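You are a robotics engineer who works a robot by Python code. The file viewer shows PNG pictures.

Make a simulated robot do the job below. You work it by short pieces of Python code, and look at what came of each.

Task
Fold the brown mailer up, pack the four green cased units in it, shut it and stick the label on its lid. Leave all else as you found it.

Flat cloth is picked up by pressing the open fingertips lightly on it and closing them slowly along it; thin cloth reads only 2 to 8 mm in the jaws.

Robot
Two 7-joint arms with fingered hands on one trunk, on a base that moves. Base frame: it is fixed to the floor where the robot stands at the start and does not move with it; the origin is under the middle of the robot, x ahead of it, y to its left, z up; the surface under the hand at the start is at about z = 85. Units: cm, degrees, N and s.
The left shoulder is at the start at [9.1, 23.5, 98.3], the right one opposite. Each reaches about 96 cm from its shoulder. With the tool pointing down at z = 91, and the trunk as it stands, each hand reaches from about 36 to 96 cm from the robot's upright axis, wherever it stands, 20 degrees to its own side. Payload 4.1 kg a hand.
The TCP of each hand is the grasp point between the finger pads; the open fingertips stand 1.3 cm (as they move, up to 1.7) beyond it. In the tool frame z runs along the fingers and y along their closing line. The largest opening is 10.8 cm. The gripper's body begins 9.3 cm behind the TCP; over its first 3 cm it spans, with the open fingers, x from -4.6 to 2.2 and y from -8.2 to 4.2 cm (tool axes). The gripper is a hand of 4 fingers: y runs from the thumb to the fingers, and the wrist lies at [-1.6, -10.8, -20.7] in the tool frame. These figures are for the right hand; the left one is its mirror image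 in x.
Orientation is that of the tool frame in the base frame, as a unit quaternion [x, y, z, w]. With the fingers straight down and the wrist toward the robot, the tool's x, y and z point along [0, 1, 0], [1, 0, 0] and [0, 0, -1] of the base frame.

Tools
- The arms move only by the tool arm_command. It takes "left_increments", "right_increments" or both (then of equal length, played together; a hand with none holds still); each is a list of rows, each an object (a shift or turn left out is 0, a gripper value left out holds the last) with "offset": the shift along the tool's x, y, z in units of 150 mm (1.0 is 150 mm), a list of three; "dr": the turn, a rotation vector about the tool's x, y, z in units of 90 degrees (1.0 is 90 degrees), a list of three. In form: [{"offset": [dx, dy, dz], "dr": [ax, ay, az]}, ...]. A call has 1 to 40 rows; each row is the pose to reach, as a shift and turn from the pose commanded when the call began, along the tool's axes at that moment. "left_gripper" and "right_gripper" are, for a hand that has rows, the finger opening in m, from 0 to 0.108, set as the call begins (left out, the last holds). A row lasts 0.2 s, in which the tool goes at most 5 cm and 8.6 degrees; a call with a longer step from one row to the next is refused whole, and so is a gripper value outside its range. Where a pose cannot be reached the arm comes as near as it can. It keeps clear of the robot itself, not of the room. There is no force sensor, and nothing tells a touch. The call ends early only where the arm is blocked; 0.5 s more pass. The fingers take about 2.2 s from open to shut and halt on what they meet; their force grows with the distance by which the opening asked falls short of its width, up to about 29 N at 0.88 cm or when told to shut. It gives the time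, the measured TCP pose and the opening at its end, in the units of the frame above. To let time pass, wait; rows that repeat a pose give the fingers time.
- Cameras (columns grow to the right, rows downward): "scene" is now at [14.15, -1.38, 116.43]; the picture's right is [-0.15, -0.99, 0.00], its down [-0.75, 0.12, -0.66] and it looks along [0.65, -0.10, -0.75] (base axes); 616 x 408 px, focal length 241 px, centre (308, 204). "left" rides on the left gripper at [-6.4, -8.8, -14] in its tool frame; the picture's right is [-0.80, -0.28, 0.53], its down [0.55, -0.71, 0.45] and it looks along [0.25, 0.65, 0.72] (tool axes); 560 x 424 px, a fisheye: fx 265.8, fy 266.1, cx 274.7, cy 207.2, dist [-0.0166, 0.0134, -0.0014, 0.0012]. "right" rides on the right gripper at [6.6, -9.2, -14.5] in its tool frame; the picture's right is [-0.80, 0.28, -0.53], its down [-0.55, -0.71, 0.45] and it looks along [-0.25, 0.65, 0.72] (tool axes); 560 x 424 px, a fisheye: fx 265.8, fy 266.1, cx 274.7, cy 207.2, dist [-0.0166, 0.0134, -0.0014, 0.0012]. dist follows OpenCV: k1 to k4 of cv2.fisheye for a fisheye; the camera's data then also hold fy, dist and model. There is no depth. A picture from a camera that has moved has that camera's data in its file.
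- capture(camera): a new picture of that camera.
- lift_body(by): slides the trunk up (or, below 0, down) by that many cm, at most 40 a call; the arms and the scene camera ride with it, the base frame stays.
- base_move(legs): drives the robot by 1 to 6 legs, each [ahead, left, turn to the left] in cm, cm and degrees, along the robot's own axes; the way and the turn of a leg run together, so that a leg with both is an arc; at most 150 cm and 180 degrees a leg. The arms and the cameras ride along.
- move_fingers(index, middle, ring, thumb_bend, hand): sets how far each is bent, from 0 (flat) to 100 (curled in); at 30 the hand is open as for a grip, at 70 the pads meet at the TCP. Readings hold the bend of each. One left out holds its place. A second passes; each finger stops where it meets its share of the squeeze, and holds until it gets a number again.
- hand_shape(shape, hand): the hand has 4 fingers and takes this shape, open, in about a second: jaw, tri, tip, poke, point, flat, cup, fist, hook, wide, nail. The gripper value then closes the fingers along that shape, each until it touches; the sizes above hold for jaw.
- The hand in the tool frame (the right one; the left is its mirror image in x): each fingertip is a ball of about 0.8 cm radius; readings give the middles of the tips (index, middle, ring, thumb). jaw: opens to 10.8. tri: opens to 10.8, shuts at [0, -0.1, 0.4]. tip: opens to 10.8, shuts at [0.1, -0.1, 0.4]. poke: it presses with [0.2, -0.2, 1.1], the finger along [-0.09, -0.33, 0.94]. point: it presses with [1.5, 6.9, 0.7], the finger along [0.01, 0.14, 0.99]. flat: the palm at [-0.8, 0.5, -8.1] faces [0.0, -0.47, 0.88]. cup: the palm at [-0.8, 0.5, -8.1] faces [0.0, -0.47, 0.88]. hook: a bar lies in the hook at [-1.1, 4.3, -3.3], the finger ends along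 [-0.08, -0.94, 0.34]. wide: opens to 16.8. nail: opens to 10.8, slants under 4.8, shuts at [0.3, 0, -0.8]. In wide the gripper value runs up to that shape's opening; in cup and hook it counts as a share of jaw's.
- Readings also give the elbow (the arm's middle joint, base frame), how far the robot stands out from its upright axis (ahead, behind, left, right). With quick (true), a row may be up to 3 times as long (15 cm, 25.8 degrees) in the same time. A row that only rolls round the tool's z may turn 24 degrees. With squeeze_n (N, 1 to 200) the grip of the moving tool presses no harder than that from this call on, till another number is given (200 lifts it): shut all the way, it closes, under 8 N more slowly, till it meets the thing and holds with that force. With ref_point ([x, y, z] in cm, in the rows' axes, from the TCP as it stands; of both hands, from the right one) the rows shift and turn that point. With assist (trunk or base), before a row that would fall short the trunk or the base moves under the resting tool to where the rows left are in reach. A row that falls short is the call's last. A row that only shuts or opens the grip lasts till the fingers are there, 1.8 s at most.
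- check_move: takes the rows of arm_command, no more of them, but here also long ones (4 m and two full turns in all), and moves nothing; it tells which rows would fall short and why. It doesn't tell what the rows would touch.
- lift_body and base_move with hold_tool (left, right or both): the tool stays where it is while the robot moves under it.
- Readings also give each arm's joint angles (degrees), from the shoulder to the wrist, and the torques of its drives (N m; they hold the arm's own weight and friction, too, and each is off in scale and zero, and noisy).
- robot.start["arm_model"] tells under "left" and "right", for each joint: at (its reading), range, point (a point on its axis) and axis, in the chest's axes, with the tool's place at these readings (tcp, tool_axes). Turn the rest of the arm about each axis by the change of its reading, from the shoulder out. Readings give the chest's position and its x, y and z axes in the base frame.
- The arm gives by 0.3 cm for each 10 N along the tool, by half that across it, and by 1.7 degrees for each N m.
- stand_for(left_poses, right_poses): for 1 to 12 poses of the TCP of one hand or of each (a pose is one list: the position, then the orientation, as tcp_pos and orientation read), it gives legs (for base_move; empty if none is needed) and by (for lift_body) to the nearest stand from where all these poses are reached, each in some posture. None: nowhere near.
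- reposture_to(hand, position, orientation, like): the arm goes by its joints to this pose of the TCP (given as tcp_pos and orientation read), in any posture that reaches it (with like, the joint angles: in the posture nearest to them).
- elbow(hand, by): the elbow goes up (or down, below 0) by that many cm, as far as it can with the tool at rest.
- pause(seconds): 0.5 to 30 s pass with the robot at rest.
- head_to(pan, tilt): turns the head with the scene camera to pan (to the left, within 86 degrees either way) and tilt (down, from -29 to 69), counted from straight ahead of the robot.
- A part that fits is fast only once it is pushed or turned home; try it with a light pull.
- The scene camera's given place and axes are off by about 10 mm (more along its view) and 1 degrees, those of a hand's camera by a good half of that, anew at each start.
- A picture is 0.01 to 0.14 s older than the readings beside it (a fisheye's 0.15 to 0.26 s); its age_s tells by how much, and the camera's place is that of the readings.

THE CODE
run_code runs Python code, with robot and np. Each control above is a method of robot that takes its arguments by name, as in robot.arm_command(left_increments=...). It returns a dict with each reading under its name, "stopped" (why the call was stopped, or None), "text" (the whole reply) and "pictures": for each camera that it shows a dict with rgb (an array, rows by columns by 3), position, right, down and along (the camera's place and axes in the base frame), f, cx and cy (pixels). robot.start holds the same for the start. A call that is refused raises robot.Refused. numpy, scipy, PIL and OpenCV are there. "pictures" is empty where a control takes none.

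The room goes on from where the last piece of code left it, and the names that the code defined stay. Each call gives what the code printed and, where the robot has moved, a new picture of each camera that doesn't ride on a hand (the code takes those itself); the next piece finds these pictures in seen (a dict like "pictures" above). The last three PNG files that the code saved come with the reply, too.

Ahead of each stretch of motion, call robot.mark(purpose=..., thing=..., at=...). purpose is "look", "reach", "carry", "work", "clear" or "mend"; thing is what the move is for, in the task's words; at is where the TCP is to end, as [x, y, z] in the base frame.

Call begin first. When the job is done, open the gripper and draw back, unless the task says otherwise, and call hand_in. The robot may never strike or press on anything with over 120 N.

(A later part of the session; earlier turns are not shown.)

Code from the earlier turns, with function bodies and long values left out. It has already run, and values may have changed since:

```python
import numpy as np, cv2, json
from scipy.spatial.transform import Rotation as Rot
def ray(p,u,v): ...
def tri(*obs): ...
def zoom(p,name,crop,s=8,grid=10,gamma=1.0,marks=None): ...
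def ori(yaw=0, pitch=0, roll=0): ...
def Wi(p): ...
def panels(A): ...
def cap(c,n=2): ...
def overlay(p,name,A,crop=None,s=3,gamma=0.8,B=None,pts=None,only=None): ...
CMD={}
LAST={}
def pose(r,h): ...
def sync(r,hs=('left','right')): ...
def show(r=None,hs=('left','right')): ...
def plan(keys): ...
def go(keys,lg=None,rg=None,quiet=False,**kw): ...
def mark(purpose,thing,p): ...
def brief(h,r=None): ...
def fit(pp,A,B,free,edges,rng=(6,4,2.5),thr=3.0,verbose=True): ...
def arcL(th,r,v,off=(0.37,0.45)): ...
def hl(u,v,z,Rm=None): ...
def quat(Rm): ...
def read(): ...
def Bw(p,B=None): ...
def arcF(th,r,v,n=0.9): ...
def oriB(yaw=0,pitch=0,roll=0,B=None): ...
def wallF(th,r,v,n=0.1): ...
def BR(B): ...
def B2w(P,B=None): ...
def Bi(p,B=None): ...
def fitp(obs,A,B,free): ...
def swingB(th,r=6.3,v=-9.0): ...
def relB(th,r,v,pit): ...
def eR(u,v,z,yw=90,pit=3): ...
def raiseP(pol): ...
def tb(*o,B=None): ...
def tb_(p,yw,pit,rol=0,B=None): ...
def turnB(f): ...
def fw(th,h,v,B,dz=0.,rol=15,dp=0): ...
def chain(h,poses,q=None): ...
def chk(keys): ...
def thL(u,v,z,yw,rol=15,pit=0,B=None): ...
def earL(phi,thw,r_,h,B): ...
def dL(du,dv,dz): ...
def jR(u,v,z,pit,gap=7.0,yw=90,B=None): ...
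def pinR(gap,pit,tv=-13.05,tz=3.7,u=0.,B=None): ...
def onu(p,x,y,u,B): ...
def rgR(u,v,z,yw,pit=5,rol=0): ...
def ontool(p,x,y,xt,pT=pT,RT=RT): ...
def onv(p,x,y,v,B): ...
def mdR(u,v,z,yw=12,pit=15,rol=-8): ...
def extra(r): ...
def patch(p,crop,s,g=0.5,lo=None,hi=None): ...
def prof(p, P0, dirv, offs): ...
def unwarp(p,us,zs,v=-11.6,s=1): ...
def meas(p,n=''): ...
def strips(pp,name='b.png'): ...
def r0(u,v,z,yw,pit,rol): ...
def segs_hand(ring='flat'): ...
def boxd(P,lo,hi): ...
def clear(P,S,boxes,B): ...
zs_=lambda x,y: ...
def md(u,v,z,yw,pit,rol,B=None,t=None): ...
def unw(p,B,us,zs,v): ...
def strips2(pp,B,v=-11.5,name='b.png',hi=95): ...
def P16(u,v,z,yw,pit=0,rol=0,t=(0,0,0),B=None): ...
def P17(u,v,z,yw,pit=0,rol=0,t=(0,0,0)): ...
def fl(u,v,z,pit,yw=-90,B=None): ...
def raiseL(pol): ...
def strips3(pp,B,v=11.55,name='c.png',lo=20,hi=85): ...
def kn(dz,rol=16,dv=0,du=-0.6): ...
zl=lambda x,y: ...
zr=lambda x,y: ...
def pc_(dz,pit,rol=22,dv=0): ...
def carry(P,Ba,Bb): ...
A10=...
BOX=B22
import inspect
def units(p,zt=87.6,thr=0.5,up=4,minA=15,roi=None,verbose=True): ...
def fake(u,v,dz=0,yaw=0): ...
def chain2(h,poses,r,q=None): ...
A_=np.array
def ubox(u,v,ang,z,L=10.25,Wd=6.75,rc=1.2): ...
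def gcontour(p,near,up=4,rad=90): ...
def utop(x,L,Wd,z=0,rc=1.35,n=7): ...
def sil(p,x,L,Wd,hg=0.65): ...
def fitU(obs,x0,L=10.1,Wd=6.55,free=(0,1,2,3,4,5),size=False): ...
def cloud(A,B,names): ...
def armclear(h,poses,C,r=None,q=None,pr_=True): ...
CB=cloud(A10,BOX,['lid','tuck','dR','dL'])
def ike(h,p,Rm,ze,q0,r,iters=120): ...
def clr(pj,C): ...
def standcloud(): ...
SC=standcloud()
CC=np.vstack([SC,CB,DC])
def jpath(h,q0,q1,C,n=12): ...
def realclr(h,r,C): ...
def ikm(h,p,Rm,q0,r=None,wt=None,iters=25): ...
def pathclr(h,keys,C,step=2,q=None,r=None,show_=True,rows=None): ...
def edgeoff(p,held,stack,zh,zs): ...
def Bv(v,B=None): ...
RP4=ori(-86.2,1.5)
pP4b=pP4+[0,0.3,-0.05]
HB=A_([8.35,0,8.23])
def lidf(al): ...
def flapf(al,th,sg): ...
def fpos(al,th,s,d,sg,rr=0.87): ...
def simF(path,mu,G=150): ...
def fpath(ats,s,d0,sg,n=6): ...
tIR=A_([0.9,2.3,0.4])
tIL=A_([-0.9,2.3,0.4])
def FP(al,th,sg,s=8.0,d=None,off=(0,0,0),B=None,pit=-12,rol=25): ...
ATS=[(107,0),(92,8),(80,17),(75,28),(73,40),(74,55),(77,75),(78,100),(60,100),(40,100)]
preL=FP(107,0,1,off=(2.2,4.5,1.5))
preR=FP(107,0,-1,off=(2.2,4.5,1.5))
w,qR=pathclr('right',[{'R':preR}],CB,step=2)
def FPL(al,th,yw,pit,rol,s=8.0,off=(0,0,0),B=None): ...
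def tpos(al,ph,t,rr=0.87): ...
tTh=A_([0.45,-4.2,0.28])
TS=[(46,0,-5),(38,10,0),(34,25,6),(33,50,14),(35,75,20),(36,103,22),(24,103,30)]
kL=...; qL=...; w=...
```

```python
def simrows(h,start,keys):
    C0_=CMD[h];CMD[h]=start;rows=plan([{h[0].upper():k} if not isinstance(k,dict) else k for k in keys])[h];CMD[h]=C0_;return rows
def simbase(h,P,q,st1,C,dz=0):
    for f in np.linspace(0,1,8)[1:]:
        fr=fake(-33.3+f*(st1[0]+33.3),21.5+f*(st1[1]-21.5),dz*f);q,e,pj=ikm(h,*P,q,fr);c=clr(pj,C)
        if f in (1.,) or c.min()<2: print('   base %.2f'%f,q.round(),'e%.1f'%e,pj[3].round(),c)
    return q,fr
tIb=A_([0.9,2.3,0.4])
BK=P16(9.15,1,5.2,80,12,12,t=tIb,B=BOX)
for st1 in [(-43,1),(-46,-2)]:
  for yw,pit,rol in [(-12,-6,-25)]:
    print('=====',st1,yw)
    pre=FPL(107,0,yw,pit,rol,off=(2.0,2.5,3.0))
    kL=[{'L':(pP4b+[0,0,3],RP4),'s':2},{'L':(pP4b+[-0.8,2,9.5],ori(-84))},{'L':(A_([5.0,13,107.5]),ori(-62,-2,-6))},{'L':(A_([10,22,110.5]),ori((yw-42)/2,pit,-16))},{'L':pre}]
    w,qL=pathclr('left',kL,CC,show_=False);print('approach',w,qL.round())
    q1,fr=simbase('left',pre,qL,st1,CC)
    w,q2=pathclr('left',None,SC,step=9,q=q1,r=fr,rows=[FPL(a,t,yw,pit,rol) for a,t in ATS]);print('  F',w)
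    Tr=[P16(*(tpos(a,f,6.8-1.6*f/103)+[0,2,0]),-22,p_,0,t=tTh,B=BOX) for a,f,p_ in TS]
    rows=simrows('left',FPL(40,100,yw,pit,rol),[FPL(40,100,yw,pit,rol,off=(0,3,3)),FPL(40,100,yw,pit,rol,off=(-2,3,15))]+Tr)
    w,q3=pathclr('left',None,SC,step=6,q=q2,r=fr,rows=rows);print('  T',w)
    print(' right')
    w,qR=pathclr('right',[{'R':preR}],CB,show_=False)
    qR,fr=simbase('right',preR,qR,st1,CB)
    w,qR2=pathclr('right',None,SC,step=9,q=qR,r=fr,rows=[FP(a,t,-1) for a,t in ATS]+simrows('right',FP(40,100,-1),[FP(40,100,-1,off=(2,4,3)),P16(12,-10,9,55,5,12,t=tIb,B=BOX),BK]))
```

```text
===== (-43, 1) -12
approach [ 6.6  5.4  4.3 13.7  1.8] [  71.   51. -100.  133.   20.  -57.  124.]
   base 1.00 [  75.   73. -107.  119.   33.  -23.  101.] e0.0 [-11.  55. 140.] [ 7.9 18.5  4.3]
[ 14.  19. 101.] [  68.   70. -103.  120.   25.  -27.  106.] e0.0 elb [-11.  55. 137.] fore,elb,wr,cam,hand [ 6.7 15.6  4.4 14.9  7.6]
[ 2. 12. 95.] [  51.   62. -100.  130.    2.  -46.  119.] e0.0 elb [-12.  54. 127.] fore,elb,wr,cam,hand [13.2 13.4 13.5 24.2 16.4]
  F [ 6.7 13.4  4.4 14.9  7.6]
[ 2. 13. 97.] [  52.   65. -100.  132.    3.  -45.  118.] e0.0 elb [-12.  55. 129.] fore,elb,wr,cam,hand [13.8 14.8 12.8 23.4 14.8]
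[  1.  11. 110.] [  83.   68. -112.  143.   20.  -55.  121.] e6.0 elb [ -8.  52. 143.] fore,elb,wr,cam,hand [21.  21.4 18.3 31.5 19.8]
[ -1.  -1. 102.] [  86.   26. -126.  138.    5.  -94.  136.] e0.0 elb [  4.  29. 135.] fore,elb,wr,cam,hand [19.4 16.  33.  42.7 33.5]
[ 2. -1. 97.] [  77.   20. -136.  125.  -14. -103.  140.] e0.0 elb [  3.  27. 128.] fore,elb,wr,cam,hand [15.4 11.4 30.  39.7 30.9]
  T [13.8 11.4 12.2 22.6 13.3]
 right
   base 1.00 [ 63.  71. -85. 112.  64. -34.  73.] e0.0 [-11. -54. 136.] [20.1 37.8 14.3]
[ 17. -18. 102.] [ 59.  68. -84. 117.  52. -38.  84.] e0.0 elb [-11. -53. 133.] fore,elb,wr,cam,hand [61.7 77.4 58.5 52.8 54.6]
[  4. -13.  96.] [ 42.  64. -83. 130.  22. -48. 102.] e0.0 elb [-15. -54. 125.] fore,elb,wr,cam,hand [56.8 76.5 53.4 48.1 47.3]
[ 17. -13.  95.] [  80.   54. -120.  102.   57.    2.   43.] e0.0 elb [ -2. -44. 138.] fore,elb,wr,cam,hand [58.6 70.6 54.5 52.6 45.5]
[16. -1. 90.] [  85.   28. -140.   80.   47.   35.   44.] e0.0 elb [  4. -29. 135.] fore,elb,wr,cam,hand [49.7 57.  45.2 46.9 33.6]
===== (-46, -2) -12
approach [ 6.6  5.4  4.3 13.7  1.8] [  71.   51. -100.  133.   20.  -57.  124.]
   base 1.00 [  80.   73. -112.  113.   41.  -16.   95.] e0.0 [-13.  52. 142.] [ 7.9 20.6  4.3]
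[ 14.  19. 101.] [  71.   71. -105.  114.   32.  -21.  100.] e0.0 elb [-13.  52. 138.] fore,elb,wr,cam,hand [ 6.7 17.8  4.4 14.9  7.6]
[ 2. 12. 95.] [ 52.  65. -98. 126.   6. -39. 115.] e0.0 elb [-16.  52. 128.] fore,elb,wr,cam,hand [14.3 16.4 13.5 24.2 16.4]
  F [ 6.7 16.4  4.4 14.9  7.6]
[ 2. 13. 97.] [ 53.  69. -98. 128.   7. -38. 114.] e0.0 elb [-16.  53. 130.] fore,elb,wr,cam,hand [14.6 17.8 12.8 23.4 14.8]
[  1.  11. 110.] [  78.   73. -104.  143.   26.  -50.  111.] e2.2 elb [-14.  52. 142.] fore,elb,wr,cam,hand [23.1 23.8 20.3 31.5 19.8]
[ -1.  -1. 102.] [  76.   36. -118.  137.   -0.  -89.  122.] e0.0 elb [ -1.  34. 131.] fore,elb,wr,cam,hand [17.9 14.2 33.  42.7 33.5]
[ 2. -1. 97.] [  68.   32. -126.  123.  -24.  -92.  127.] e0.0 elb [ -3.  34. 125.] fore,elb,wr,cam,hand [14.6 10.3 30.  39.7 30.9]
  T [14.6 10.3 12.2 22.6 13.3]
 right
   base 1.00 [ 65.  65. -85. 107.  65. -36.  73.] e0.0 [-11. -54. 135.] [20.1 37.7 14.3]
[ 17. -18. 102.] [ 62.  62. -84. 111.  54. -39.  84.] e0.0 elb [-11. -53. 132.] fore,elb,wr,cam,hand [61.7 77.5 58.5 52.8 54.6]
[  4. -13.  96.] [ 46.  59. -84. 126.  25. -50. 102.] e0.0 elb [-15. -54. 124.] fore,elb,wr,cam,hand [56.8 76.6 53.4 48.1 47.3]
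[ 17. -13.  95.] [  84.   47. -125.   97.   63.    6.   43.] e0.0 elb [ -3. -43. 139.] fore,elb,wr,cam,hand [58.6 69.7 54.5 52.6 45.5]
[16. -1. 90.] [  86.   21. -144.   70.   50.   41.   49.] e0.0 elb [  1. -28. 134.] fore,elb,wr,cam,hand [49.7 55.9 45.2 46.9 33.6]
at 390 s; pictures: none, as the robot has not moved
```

```python
YL,PL_,RL_=-12,-6,-25
preL=FPL(107,0,YL,PL_,RL_,off=(2.0,3.2,3.0));preR=FP(107,0,-1,off=(2.0,3.6,2.0))
Rc=CMD['right']
def mixP(P,Q,f): return (P[0]*(1-f)+Q[0]*f,P[1]@Rot.from_rotvec(Rot.from_matrix(P[1].T@Q[1]).as_rotvec()*f).as_matrix())
kL=[{'L':(pP4b+[0,0,-0.05],RP4),'n':3},{'L':(pP4b+[0,0,3],RP4),'s':2},{'L':(pP4b+[-0.8,2,9.5],ori(-84))},
    {'L':(A_([4.6,13,107.5]),ori(-62,-2,-6)),'R':mixP(Rc,preR,0.4)},{'L':(A_([9.6,22.3,111]),ori(-27,PL_,-16)),'R':mixP(Rc,preR,0.8)},{'L':preL,'R':preR,'s':3}]
w,qL=pathclr('left',kL,CC,show_=False);w2,_=pathclr('right',kL,CB,show_=False);c=chk(kL);print(w,w2,c)
if c=='OK' and w.min()>1.7:
    mark('reach','dust flaps of the lid',preL[0])
    r=go(kL,lg=8.8);print(realclr('left',r,CC))
    ps=cap('scene',3)
    zoom(ps,'a.png',(300,160,480,330),6,gamma=0.7)
```

```text
[ 6.2  4.1  3.9 13.2  2.2] [20.1 37.2 14.1 13.6  4.7] OK
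t 395.8 stopped None
left jaw p [ 15.98  22.11 104.35] err [ 0.29 -0.26 -0.05] ang 0.1 gap 8.93 bend [37.0, 37.0, 37.0, 37.0]
   tips [[20.87, 20.47, 103.84], [21.03, 22.06, 103.0], [21.29, 23.89, 102.71], [10.9, 23.24, 104.4]] 
   q [72.3, 51.1, -101.4, 133.2, 19.1, -56.3, 125.2] tq [19.04, 5.77, 8.59, 2.76, -1.38, 0.07, -0.07] elbow [  8.  66. 133.]
right jaw p [ 18.9  -21.42 103.58] err [ 0.03  0.18 -0.06] ang 0.1 gap 8.87 bend [38.0, 38.0, 38.0, 36.0]
   tips [[23.83, -20.08, 102.48], [23.79, -21.7, 101.79], [23.92, -23.5, 101.32], [13.75, -22.18, 104.05]] 
   q [57.1, 95.6, -86.4, 115.6, 97.2, -23.9, 31.1] tq [12.52, 12.99, 9.5, -1.54, -0.68, 0.74, -0.11] elbow [-15. -39. 143.]
[8.  8.7 4.3]
at 396 s; pictures: scene, a.png
```

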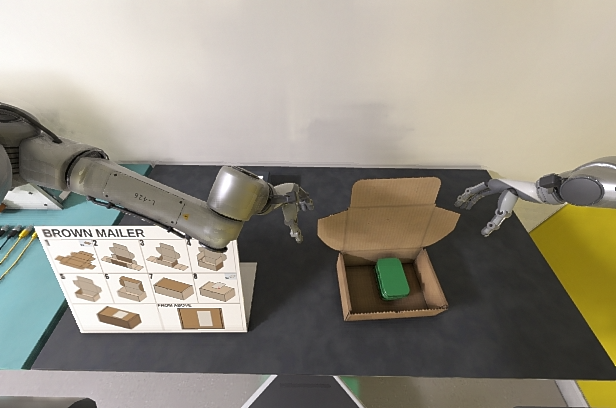

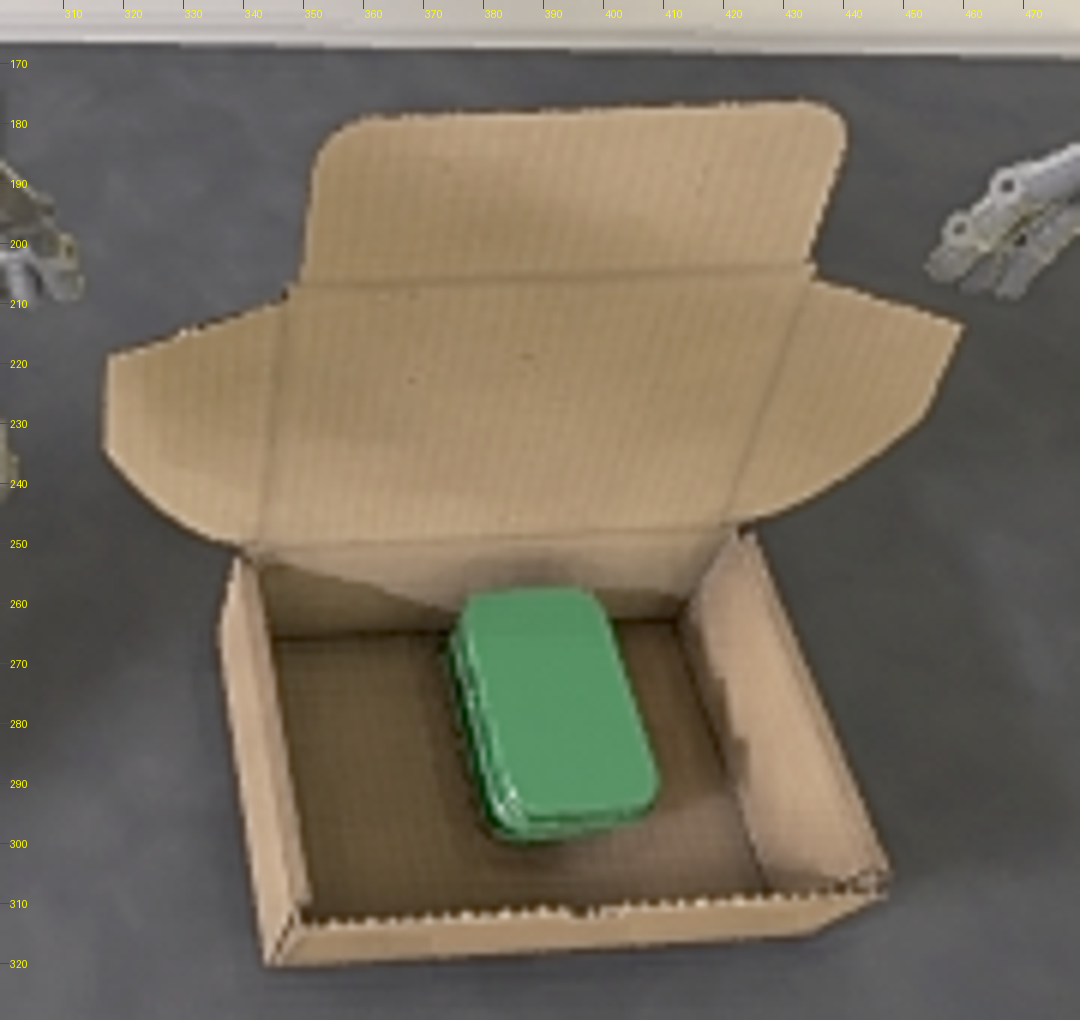

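```python
psTop=ps
for h in ('left','right'):
    r=robot.move_fingers(index=58,middle=100,ring=100,thumb_bend=32,hand=h);LAST['r']=r
r=robot.base_move(legs=[[-16,-22.5,0]],hold_tool='both');sync(r)
print(r['stopped'],Wi(A_([*r['robot x, y, heading'][:2],0])),r['robot x, y, heading'],r['chest position']);show(r)
print(r['left_fingertips'],r['right_fingertips'],realclr('left',r,CC))
ps=cap('scene',4);pl=cap('left',4);pr=cap('right',4)
overlay(ps,'a.png',A10,(180,90,440,300),4,B=BOX)
overlay(pl,'b.png',A10,(0,0,560,424),2,B=BOX)
overlay(pr,'c.png',A10,(0,0,560,424),2,B=BOX)
```

```text
None [-49.6   -1.39   0.  ] [-9.67, 1.66, -8.5] [-8.94, 1.7, 136.46]
t 405.1 stopped None
left fingers p [ 15.83  21.53 104.25] err [0. 0. 0.] ang 0.0 gap 6.98 bend [57.0, 99.0, 98.0, 31.0]
   tips [[18.17, 20.14, 103.91], [16.06, 24.96, 109.39], [15.68, 26.66, 109.18], [10.14, 22.85, 104.39]] 
   q [84.4, 69.2, -116.8, 108.1, 44.8, -12.8, 94.7] tq [20.16, 7.41, 8.91, -0.91, -0.66, 0.42, 0.08] elbow [-14.  50. 143.]
right fingers p [ 18.51 -22.23 103.65] err [0. 0. 0.] ang 0.0 gap 7.06 bend [57.0, 98.0, 97.0, 31.0]
   tips [[20.9, -21.07, 103.17], [18.52, -25.61, 108.66], [18.17, -27.29, 108.52], [12.69, -23.13, 104.3]] 
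   q [67.5, 63.1, -84.7, 102.5, 70.3, -36.1, 68.4] tq [21.8, 9.13, 11.05, -0.66, -0.95, 0.63, -0.06] elbow [-14. -52. 135.]
[[-0.94, 2.53, 0.51], [0.97, -0.79, -6.05], [2.57, -1.37, -6.49], [0.68, -5.8, 0.22]] [[0.91, 2.51, 0.38], [-1.01, -1.26, -5.83], [-2.61, -1.69, -6.31], [-0.69, -5.88, 0.32]] [ 8.1 21.6  4.5]
at 405 s; pictures: scene, a.png, b.png, c.png
```

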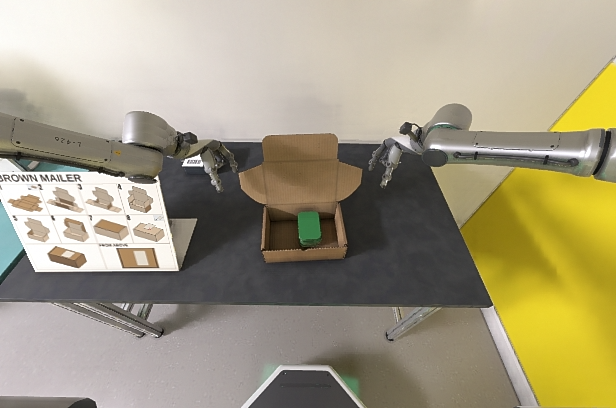

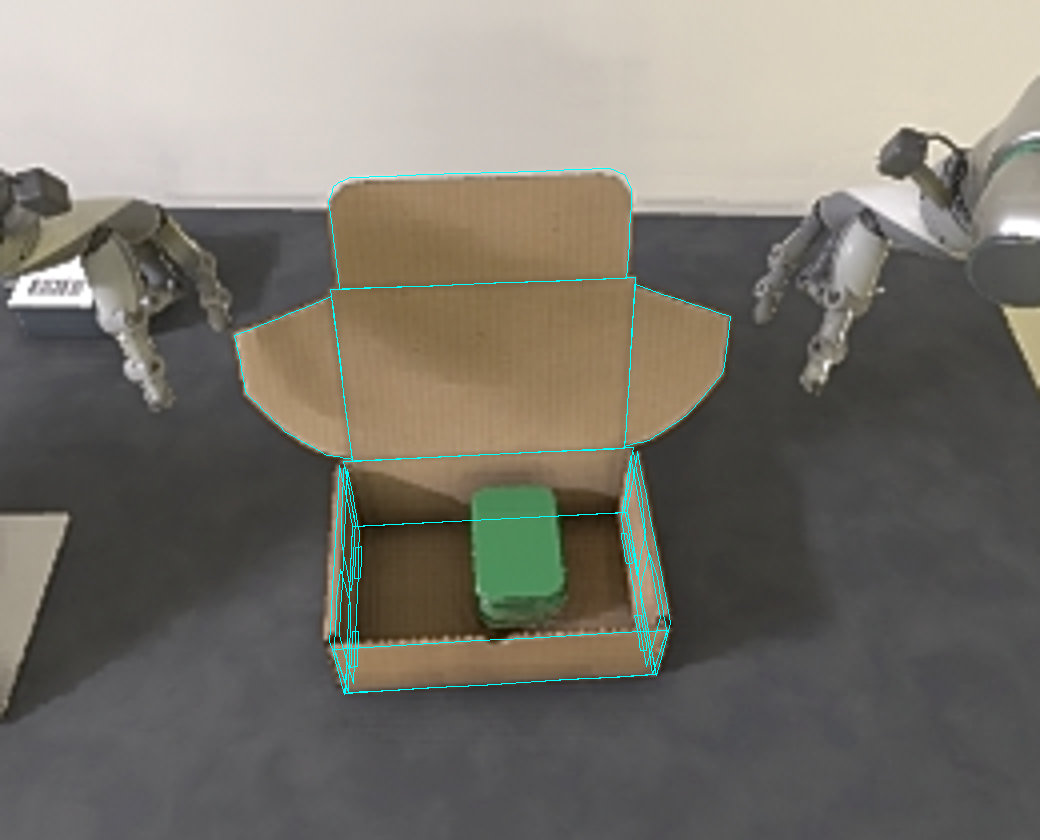

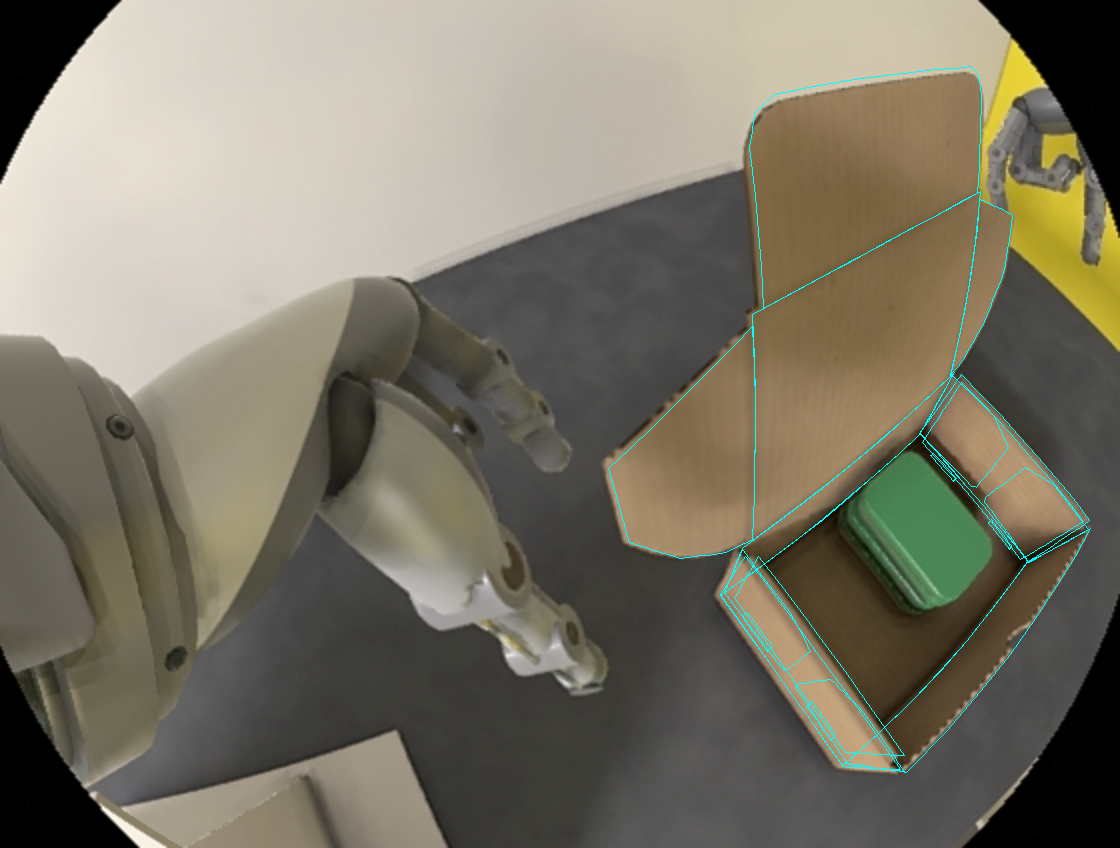

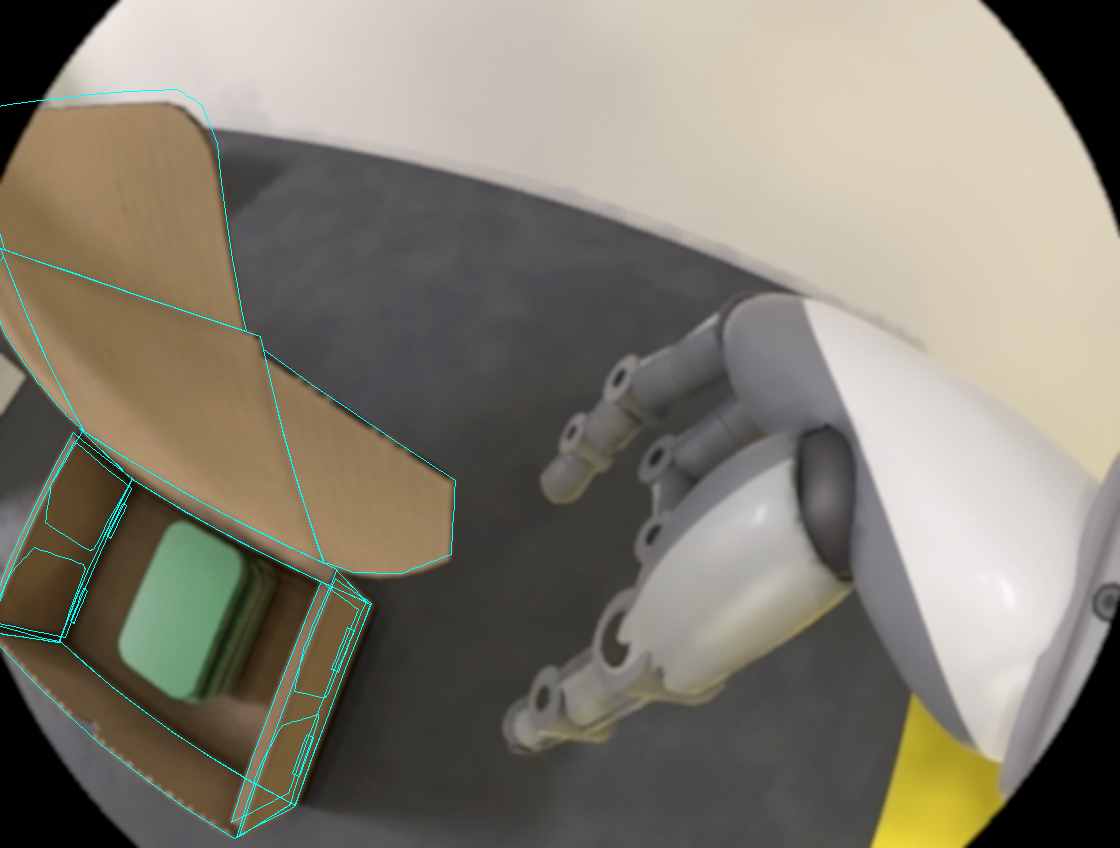

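```python
print('tuck top',[ (Bi(Wi(x[0]),BOX)-HB).round(2) for x in [tri((pl,400,47),(ps,271,135))]])
for px,pic in [((300,133.5),ps),((430,41),pl),((50,51.5),pr)]:
    o_,d_=ray(pic,*px);o_=Bi(Wi(o_),BOX);d_=Bi(Wi(ray(pic,*px)[0]+d_),BOX)-o_
    es,n=lidf(107.2);t=((HB-o_)@n)/(d_@n);print('tuck tip s',round((o_+t*d_-HB)@es,2))
tIR=A_([0.9,2.5,0.4]);tIL=A_([-0.9,2.5,0.45])
def FK2(al,th,off=(0,0,0),**kw): return dict(L=FPL(al,th,YL,PL_,RL_,off=A_(off)+[-0.15,0.1,0]),R=FP(al,th,-1,off=off),**kw)
k=[FK2(107,0,(1.6,0.2,0.3),s=2),FK2(107,0,s=1.2),FK2(99,4,s=1.2),FK2(92,8,s=1.2),FK2(86,12,s=1.2),FK2(80,17,s=1.2),FK2(75,28,s=1.0)]
c=chk(k);print(c)
if c=='OK':
    mark('work','fold the dust flaps in',FK2(78,100)['R'][0])
    r=go(k,quiet=True);brief('left');brief('right')
    ps=cap('scene',3);pl=cap('left',3);pr=cap('right',3)
    Ax=dict(A10);Ax.update(lid=180-75-A10['B'],dL=28,dR=28)
    overlay(ps,'a.png',Ax,(200,110,420,290),5,B=BOX)
    overlay(pl,'b.png',Ax,(160,0,560,424),2,B=BOX)
    overlay(pr,'c.png',Ax,(0,0,400,424),2,B=BOX)
```

```text
tuck top [array([ 6.42,  7.74, 21.78])]
tuck tip s 22.7
tuck tip s 22.73
tuck tip s 22.55
OK
left err [-0.18 -0.12  0.36] ang 0.33 idx [  8.91  16.16 101.52] th [  0.59  19.08 101.77] ft [-1.2, 2.81, 0.35] [0.68, -5.8, 0.22] tq [16.35, 8.19, 8.93, 1.75, -0.86, 0.54, 0.04]
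right err [-0.22 -0.02  0.1 ] ang 0.20 idx [ 11.41 -16.87 101.11] th [  3.12 -19.   102.23] ft [0.91, 2.6, 0.34] [-0.69, -5.88, 0.32] tq [19.05, 9.97, 9.85, 1.17, -0.95, 0.56, -0.15]
at 409 s; pictures: scene, a.png, b.png, c.png
```

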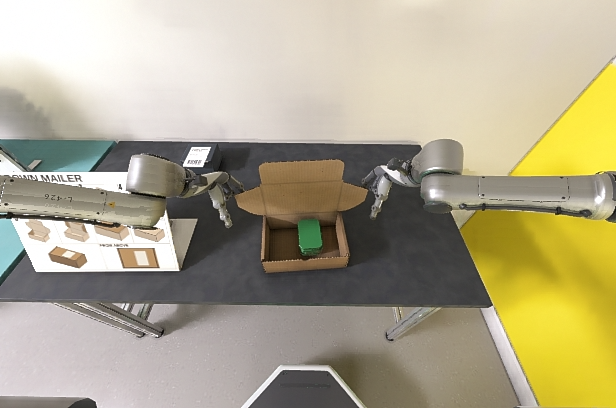

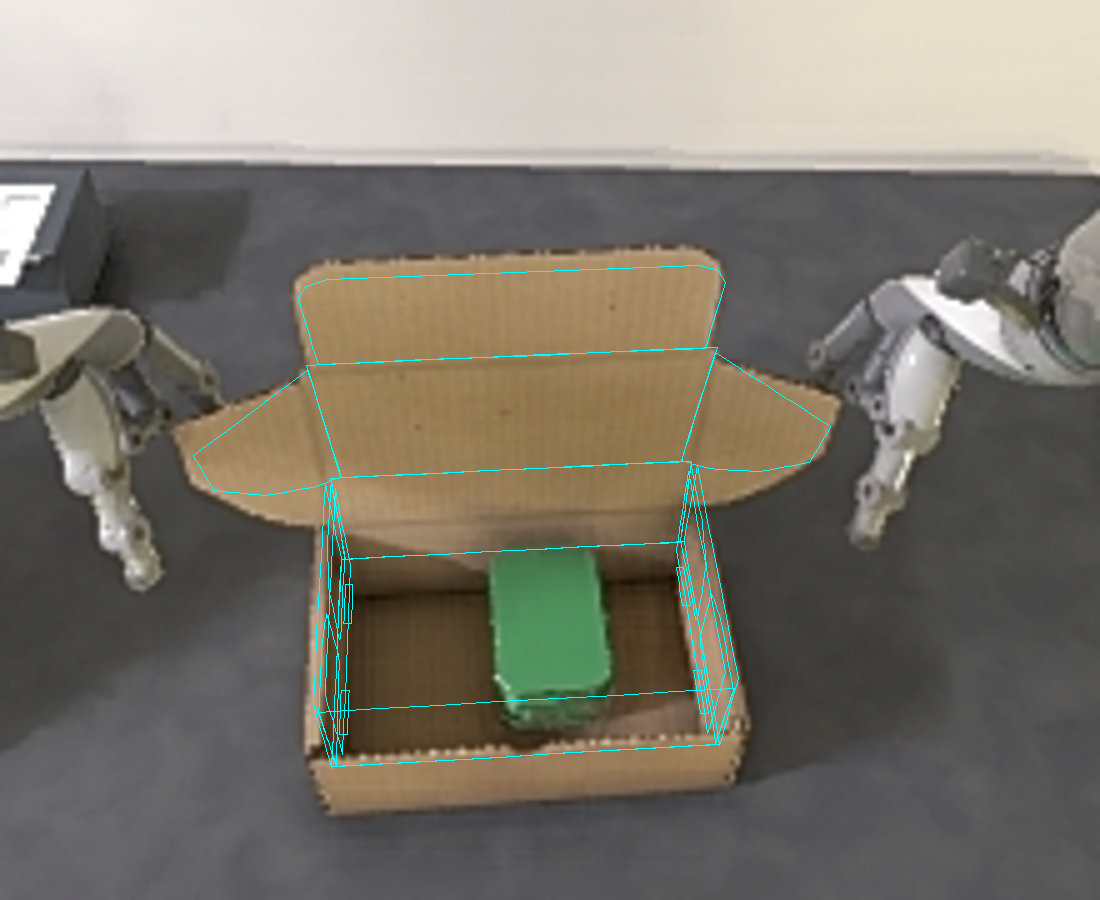

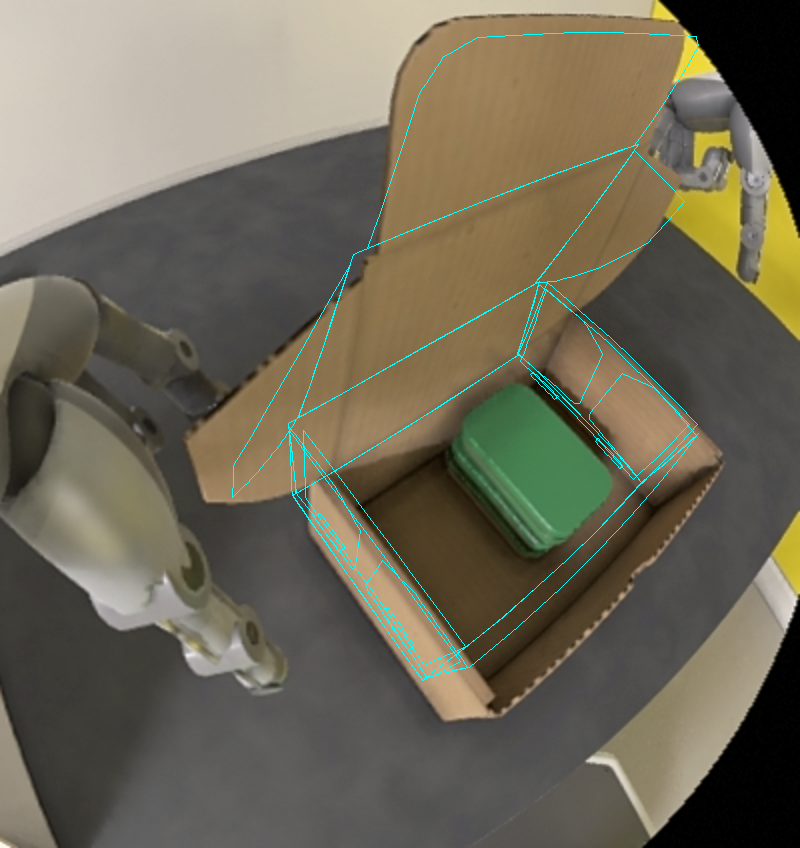

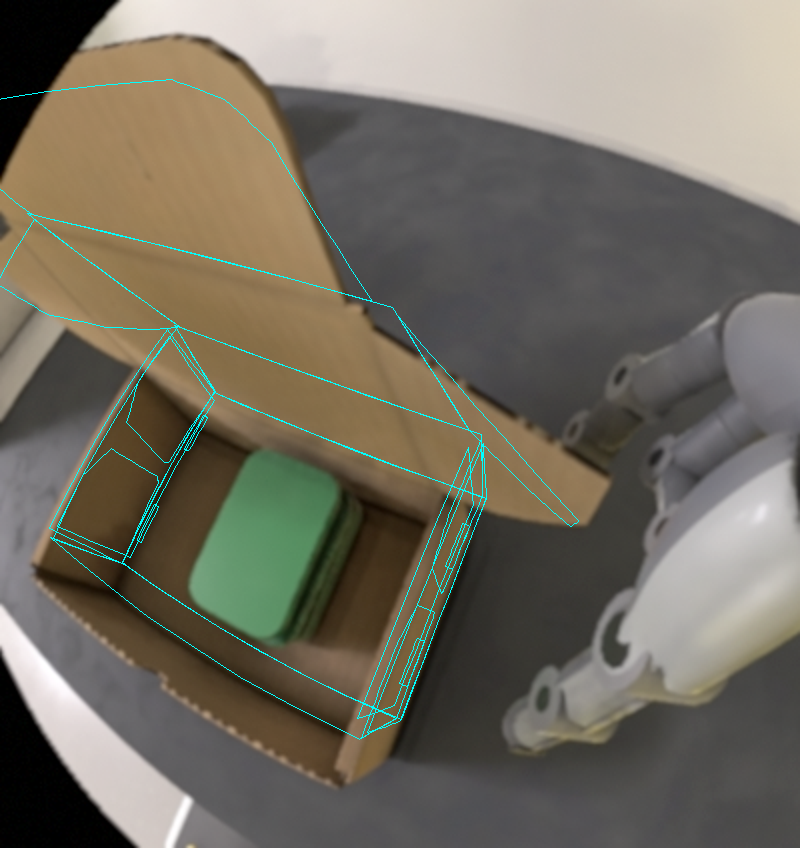

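```python
src=inspect.getsource(panels).replace('(37.3,-10.4),(38.4,-9.9),(38.9,-8.8),(38.9,8.8),(38.4,9.9),(37.3,10.4)','(37.0,-10.4),(38.1,-9.9),(38.6,-8.8),(38.6,8.8),(38.1,9.9),(37.0,10.4)')
exec(src)
obs=[(pl,'dL',4,(254.5,216)),(pl,'dL',3,(263.5,250)),(pl,'lid',2,(341.5,127.5)),(pl,'F',2,(409,358)),(pl,'F',1,(520.5,231)),
     (pr,'dR',4,(305.5,239)),(pr,'dR',3,(292,262)),(pr,'lid',1,(180.5,153)),(pr,'F',1,(172,392)),(pr,'F',2,(17,287)),
     (ps,'dL',4,(234.5,196.3)),(ps,'dR',4,(367.5,189.3)),(ps,'F',3,(265.8,272.4)),(ps,'F',0,(347,266.5)),(ps,'lid',2,(260.7,184.3)),(ps,'lid',1,(342,180.5))]
Ax=dict(A10);Ax.update(lid=2,dL=12,dR=12,tuck=0);Bx=dict(BOX);Bx['u']-=3.5
out=fitp(obs,Ax,Bx,['u','v','yaw','lid','dL','dR']);print(out)
```

```text
{'u': 3.13, 'v': -0.55, 'yaw': 4.96, 'lid': 10.4, 'dL': 9.85, 'dR': 10.89} res [ 0.2  5.6 -0.4 -2.  -1.7  1.1  0.7 -1.5  0.5 -0.3 -0.8  1.3  1.8 -4.4  5.9  0.3 -2.7  0.8 -1.4  0.9 -0.5 -0.4 -0.2  0.   0.3 -0.5 -3.4 -0.  -1.3 -1.   0.5
 -1.3]
({'F': np.float64(85.96391956405031), 'B': np.float64(85.80341829856796), 'lid': np.float64(10.4040854290828), 'eFL': 90, 'eFR': 90, 'eBR': 90, 'eBL': 90, 'dR': np.float64(10.888188997000492), 'SR': 90, 'IR': 180, 'SL': 90, 'IL': 180, 'dL': np.float64(9.850332092397721), 'tuck': 0}, {'u': np.float64(3.12951180002317), 'v': np.float64(-0.5491265069646116), 'z': 85.55, 'yaw': np.float64(4.960015069335223), 'pit': 0, 'rol': 0})
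at 409 s; pictures: none, as the robot has not moved
```

```python
Ax,Bx=fitp(obs,Ax,Bx,['u','v','yaw','lid','dL','dR','B','F'])
def rel(h,A,B,r=None):
    r=r or LAST['r'];sg=1 if h=='left' else -1
    global HB
    HB=A_([7.75+8.25*np.cos(np.radians(A['B'])),0,8.25*np.sin(np.radians(A['B']))])
    al=180-A['B']-A['lid'];o,es,ed,m=flapf(al,A['dL' if sg>0 else 'dR'],sg)
    p,Rm=pose(r,h);T=Bi(p+A_(r[h+'_fingertips'])@Rm.T,B)-o
    print(h,'alpha %.1f'%al,'tips (s,d,out):',np.c_[T@es,T@ed,T@m].round(2).tolist())
rel('left',Ax,Bx);rel('right',Ax,Bx)
overlay(ps,'a.png',Ax,(200,110,420,290),5,B=Bx)
overlay(pl,'b.png',Ax,(160,0,560,424),2.5,B=Bx)
overlay(pr,'c.png',Ax,(0,0,400,424),2.5,B=Bx)
```

```text
{'u': 3.0, 'v': -0.55, 'yaw': 5.03, 'lid': -1.34, 'dL': 5.97, 'dR': 8.44, 'B': 93.27, 'F': 87.46} res [-2.3  3.5 -0.1  0.  -0.6  1.1  0.4 -2.   0.1 -0.8  0.4  0.7  1.1 -0.1  4.5  0.5 -2.4  0.1 -1.3  0.4 -0.9 -1.2  0.1 -0.3  0.2 -0.  -3.3  0.4 -1.4 -0.9  0.5
 -1.3]
left alpha 88.1 tips (s,d,out): [[7.72, 5.04, 0.86], [13.26, 10.48, -0.35], [13.06, 12.35, -0.02], [8.24, 9.49, -6.72]]
right alpha 88.1 tips (s,d,out): [[7.33, 5.91, 0.8], [13.18, 10.7, -0.62], [13.03, 12.43, -0.61], [8.74, 8.52, -7.31]]
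at 409 s; pictures: a.png, b.png, c.png
```

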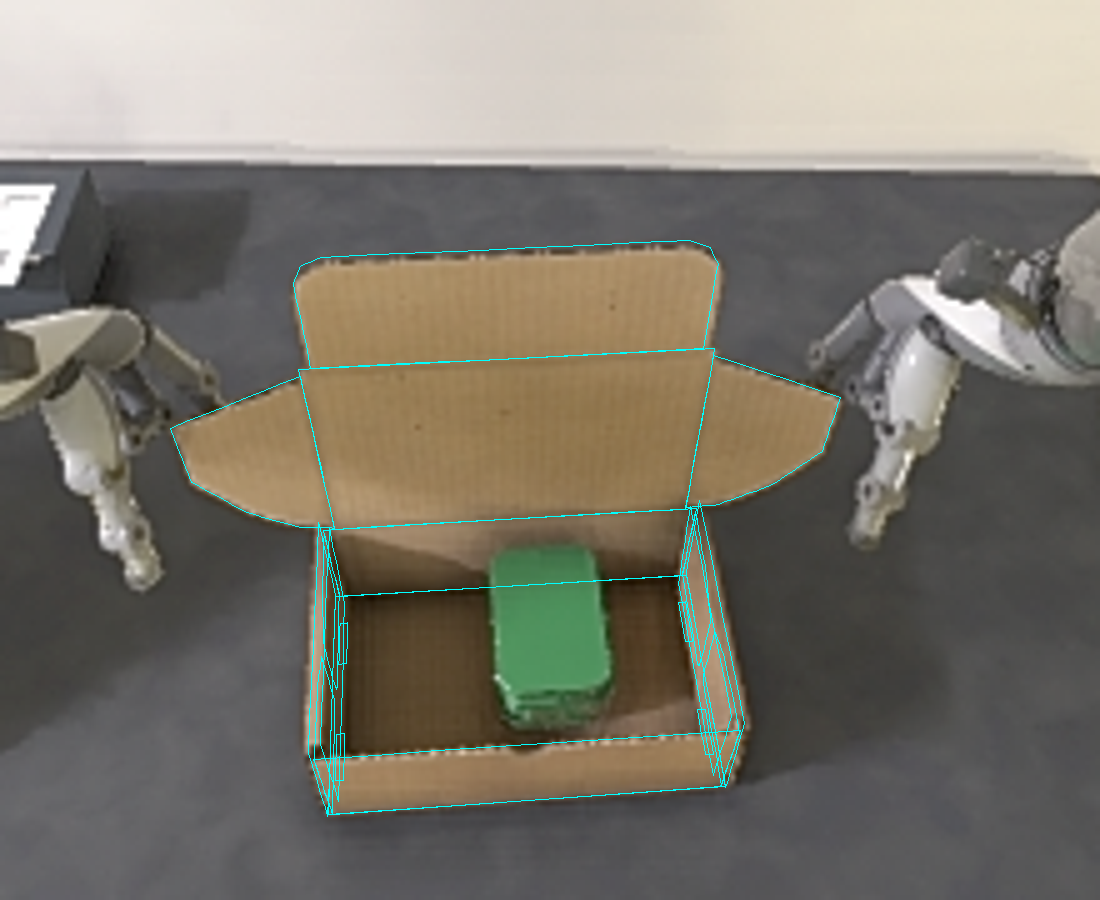

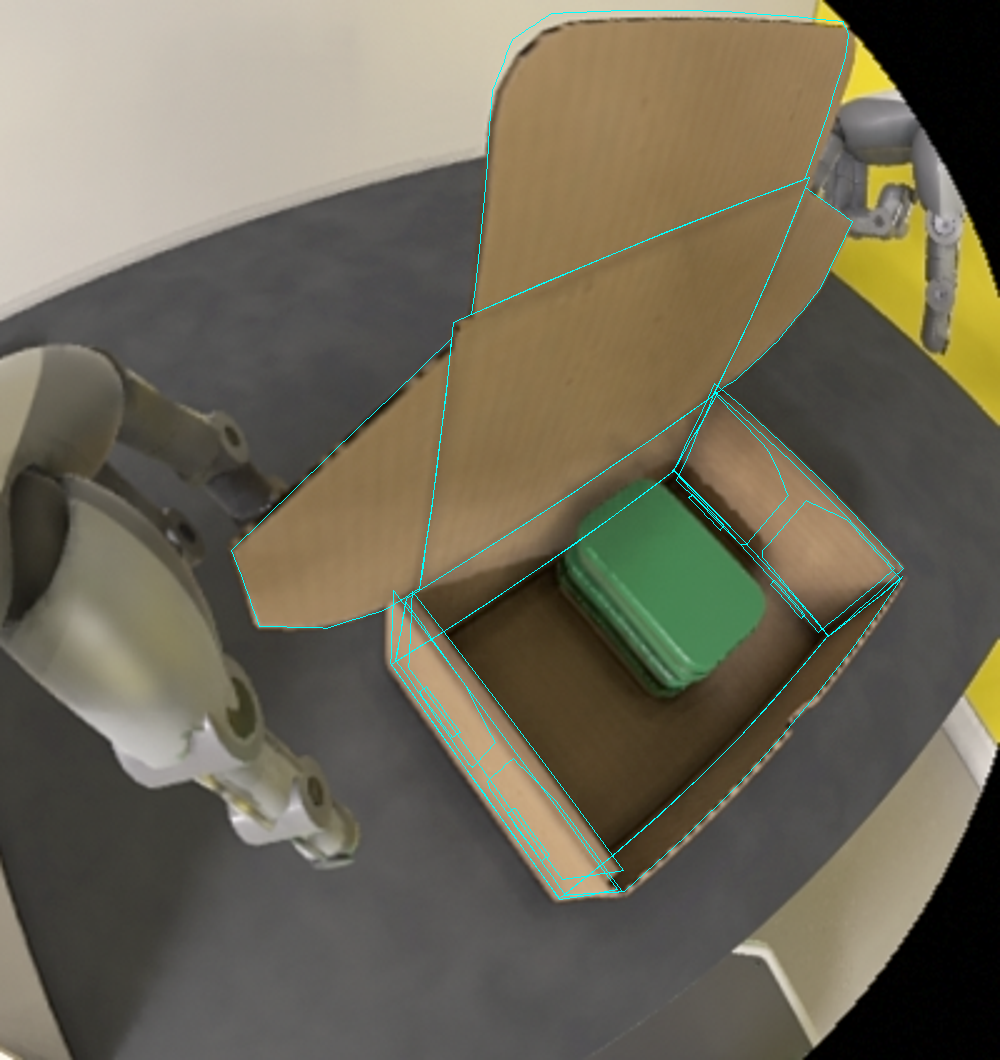

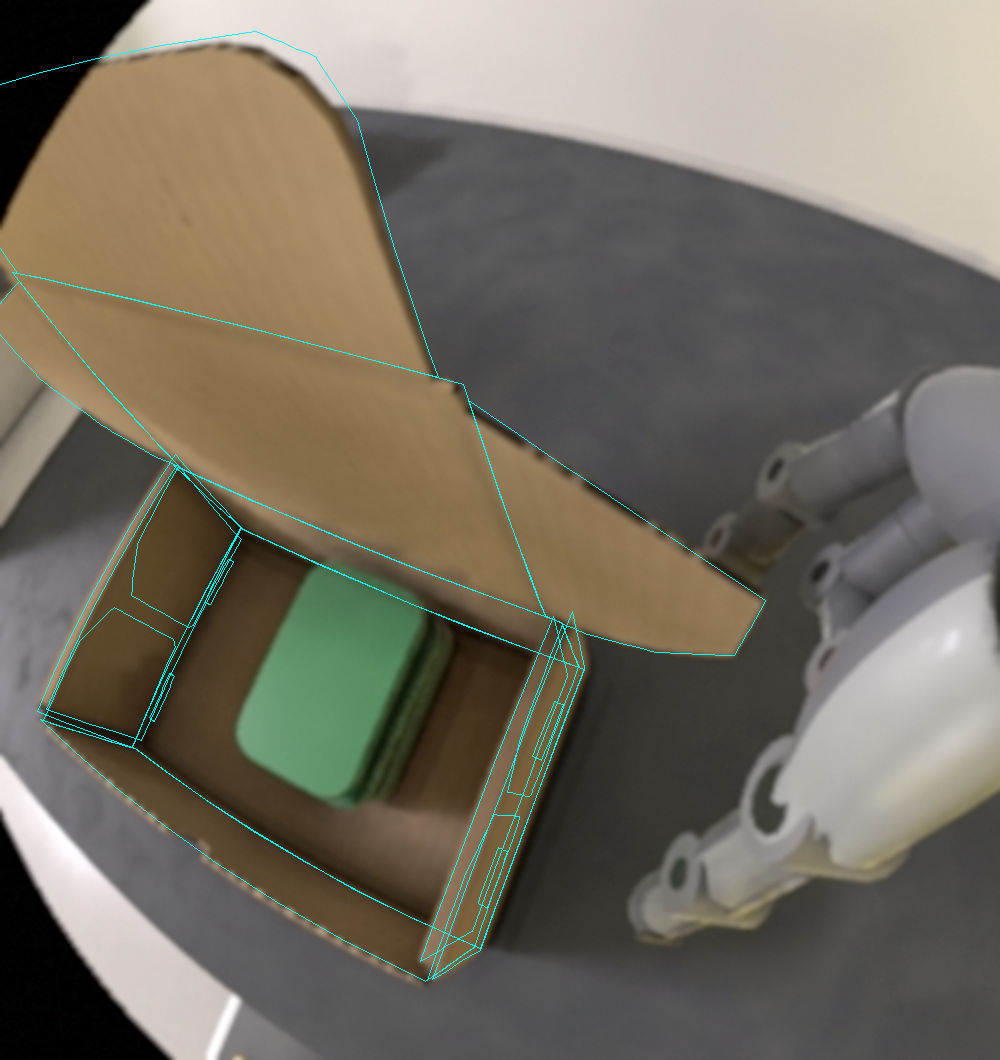

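```python
B23=dict(Bx);B23['v']=-0.5;BOX=B23;A11=dict(Ax)
HB=A_([7.7,0,8.25])
tM={1:A_([-0.1,-0.1,0.4]),-1:A_([0.1,-0.1,0.4])}
def PP(al,th,yw,sg,s=8.3,d=5.8,pit=-6,rol=25):
    return P16(*fpos(al,th,s,d,sg,rr=0),sg*yw,pit,-sg*rol,t=tM[sg],B=BOX)
PS=[(93,4,6),(92,15,14),(91,30,23),(90,48,30),(90,65,35)]
kk=[dict(L=PP(a,t,y,1),R=PP(a,t,y,-1),s=1.0,a=5) for a,t,y in PS]
for h in ('left','right'):
    print(pathclr(h,kk,SC,step=3))
print(chk(kk))
```

```text
[  7.  18. 102.] [ 64.  72. -99. 122.  23. -31. 110.] e0.0 elb [-18.  54. 136.] fore,elb,wr,cam,hand [11.7 20.6  8.6 18.9 10.2]
[  9.  17. 102.] [ 62.  69. -95. 123.  21. -45. 122.] e0.0 elb [-17.  53. 134.] fore,elb,wr,cam,hand [13.8 19.5 10.4 20.3  9.8]
[  7.  17. 102.] [ 59.  67. -93. 129.  17. -61. 135.] e0.0 elb [-17.  52. 132.] fore,elb,wr,cam,hand [17.3 19.4 14.1 22.8 10. ]
[  5.  15. 102.] [ 58.  62. -92. 134.  17. -77. 147.] e0.0 elb [-15.  50. 130.] fore,elb,wr,cam,hand [19.6 18.3 18.5 26.  12.4]
[  4.  13. 102.] [ 58.  58. -92. 135.  17. -86. 152.] e0.0 elb [-14.  49. 128.] fore,elb,wr,cam,hand [19.8 17.3 20.9 28.  13.9]
(array([11.7, 17.3,  8.6, 18.9,  9.6]), array([ 57.6 ,  57.5 , -91.71, 135.27,  17.47, -85.55, 151.84]))
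[ 10. -18. 102.] [ 57.  64. -81. 118.  45. -42.  90.] e0.0 elb [-17. -54. 131.] fore,elb,wr,cam,hand [61.4 79.1 58.  52.6 52.8]
[ 12. -17. 102.] [ 55.  62. -78. 117.  36. -44.  96.] e0.0 elb [-17. -54. 129.] fore,elb,wr,cam,hand [60.  77.9 56.8 51.2 52.5]
[ 10. -17. 102.] [ 50.  60. -75. 123.  26. -58. 112.] e0.0 elb [-18. -54. 127.] fore,elb,wr,cam,hand [58.2 77.3 55.4 49.5 50.9]
[  8. -15. 102.] [ 47.  57. -75. 128.  20. -73. 125.] e0.0 elb [-17. -52. 124.] fore,elb,wr,cam,hand [55.5 75.2 53.1 47.2 48.5]
[  7. -14. 102.] [ 47.  53. -75. 130.  18. -81. 130.] e0.0 elb [-17. -51. 122.] fore,elb,wr,cam,hand [53.6 73.1 51.3 45.5 46.7]
(array([53.6, 73.1, 51.3, 45.5, 46.7]), array([ 46.77,  53.17, -75.13, 129.73,  18.12, -80.77, 130.03]))
OK
at 409 s; pictures: scene
```

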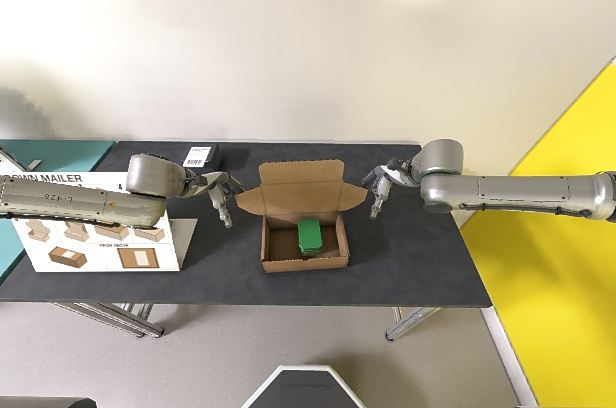

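```python
def PK(al,th,yw,**kw): return dict(L=PP(al,th,yw,1,d=6.0,rol=30),R=PP(al,th,yw,-1,d=6.0,rol=30),**kw)
mark('mend','dust flaps: pinch them, as the box slid',PK(93,4,6)['R'][0])
for h in ('left','right'):
    r=robot.hand_shape(shape='tip',hand=h);LAST['r']=r
print(r['left_fingertips'],r['right_fingertips'],r['left_bend'])
ps=cap('scene',2);pl=cap('left',2);pr=cap('right',2)
overlay(ps,'a.png',A11,(200,110,420,290),5,B=BOX)
overlay(pl,'b.png',A11,(160,0,560,424),2,B=BOX)
overlay(pr,'c.png',A11,(0,0,400,424),2,B=BOX)
```

```text
[[-0.05, 6.1, 0.29], [0.93, -0.35, -5.1], [2.72, -0.82, -6.07], [0.75, -6.08, 0.23]] [[0.0, 5.98, 0.32], [-0.93, -0.51, -5.16], [-2.72, -0.83, -6.14], [-0.68, -6.08, 0.12]] [30.0, 93.0, 95.0, 33.0]
at 414 s; pictures: scene, a.png, b.png, c.png
```

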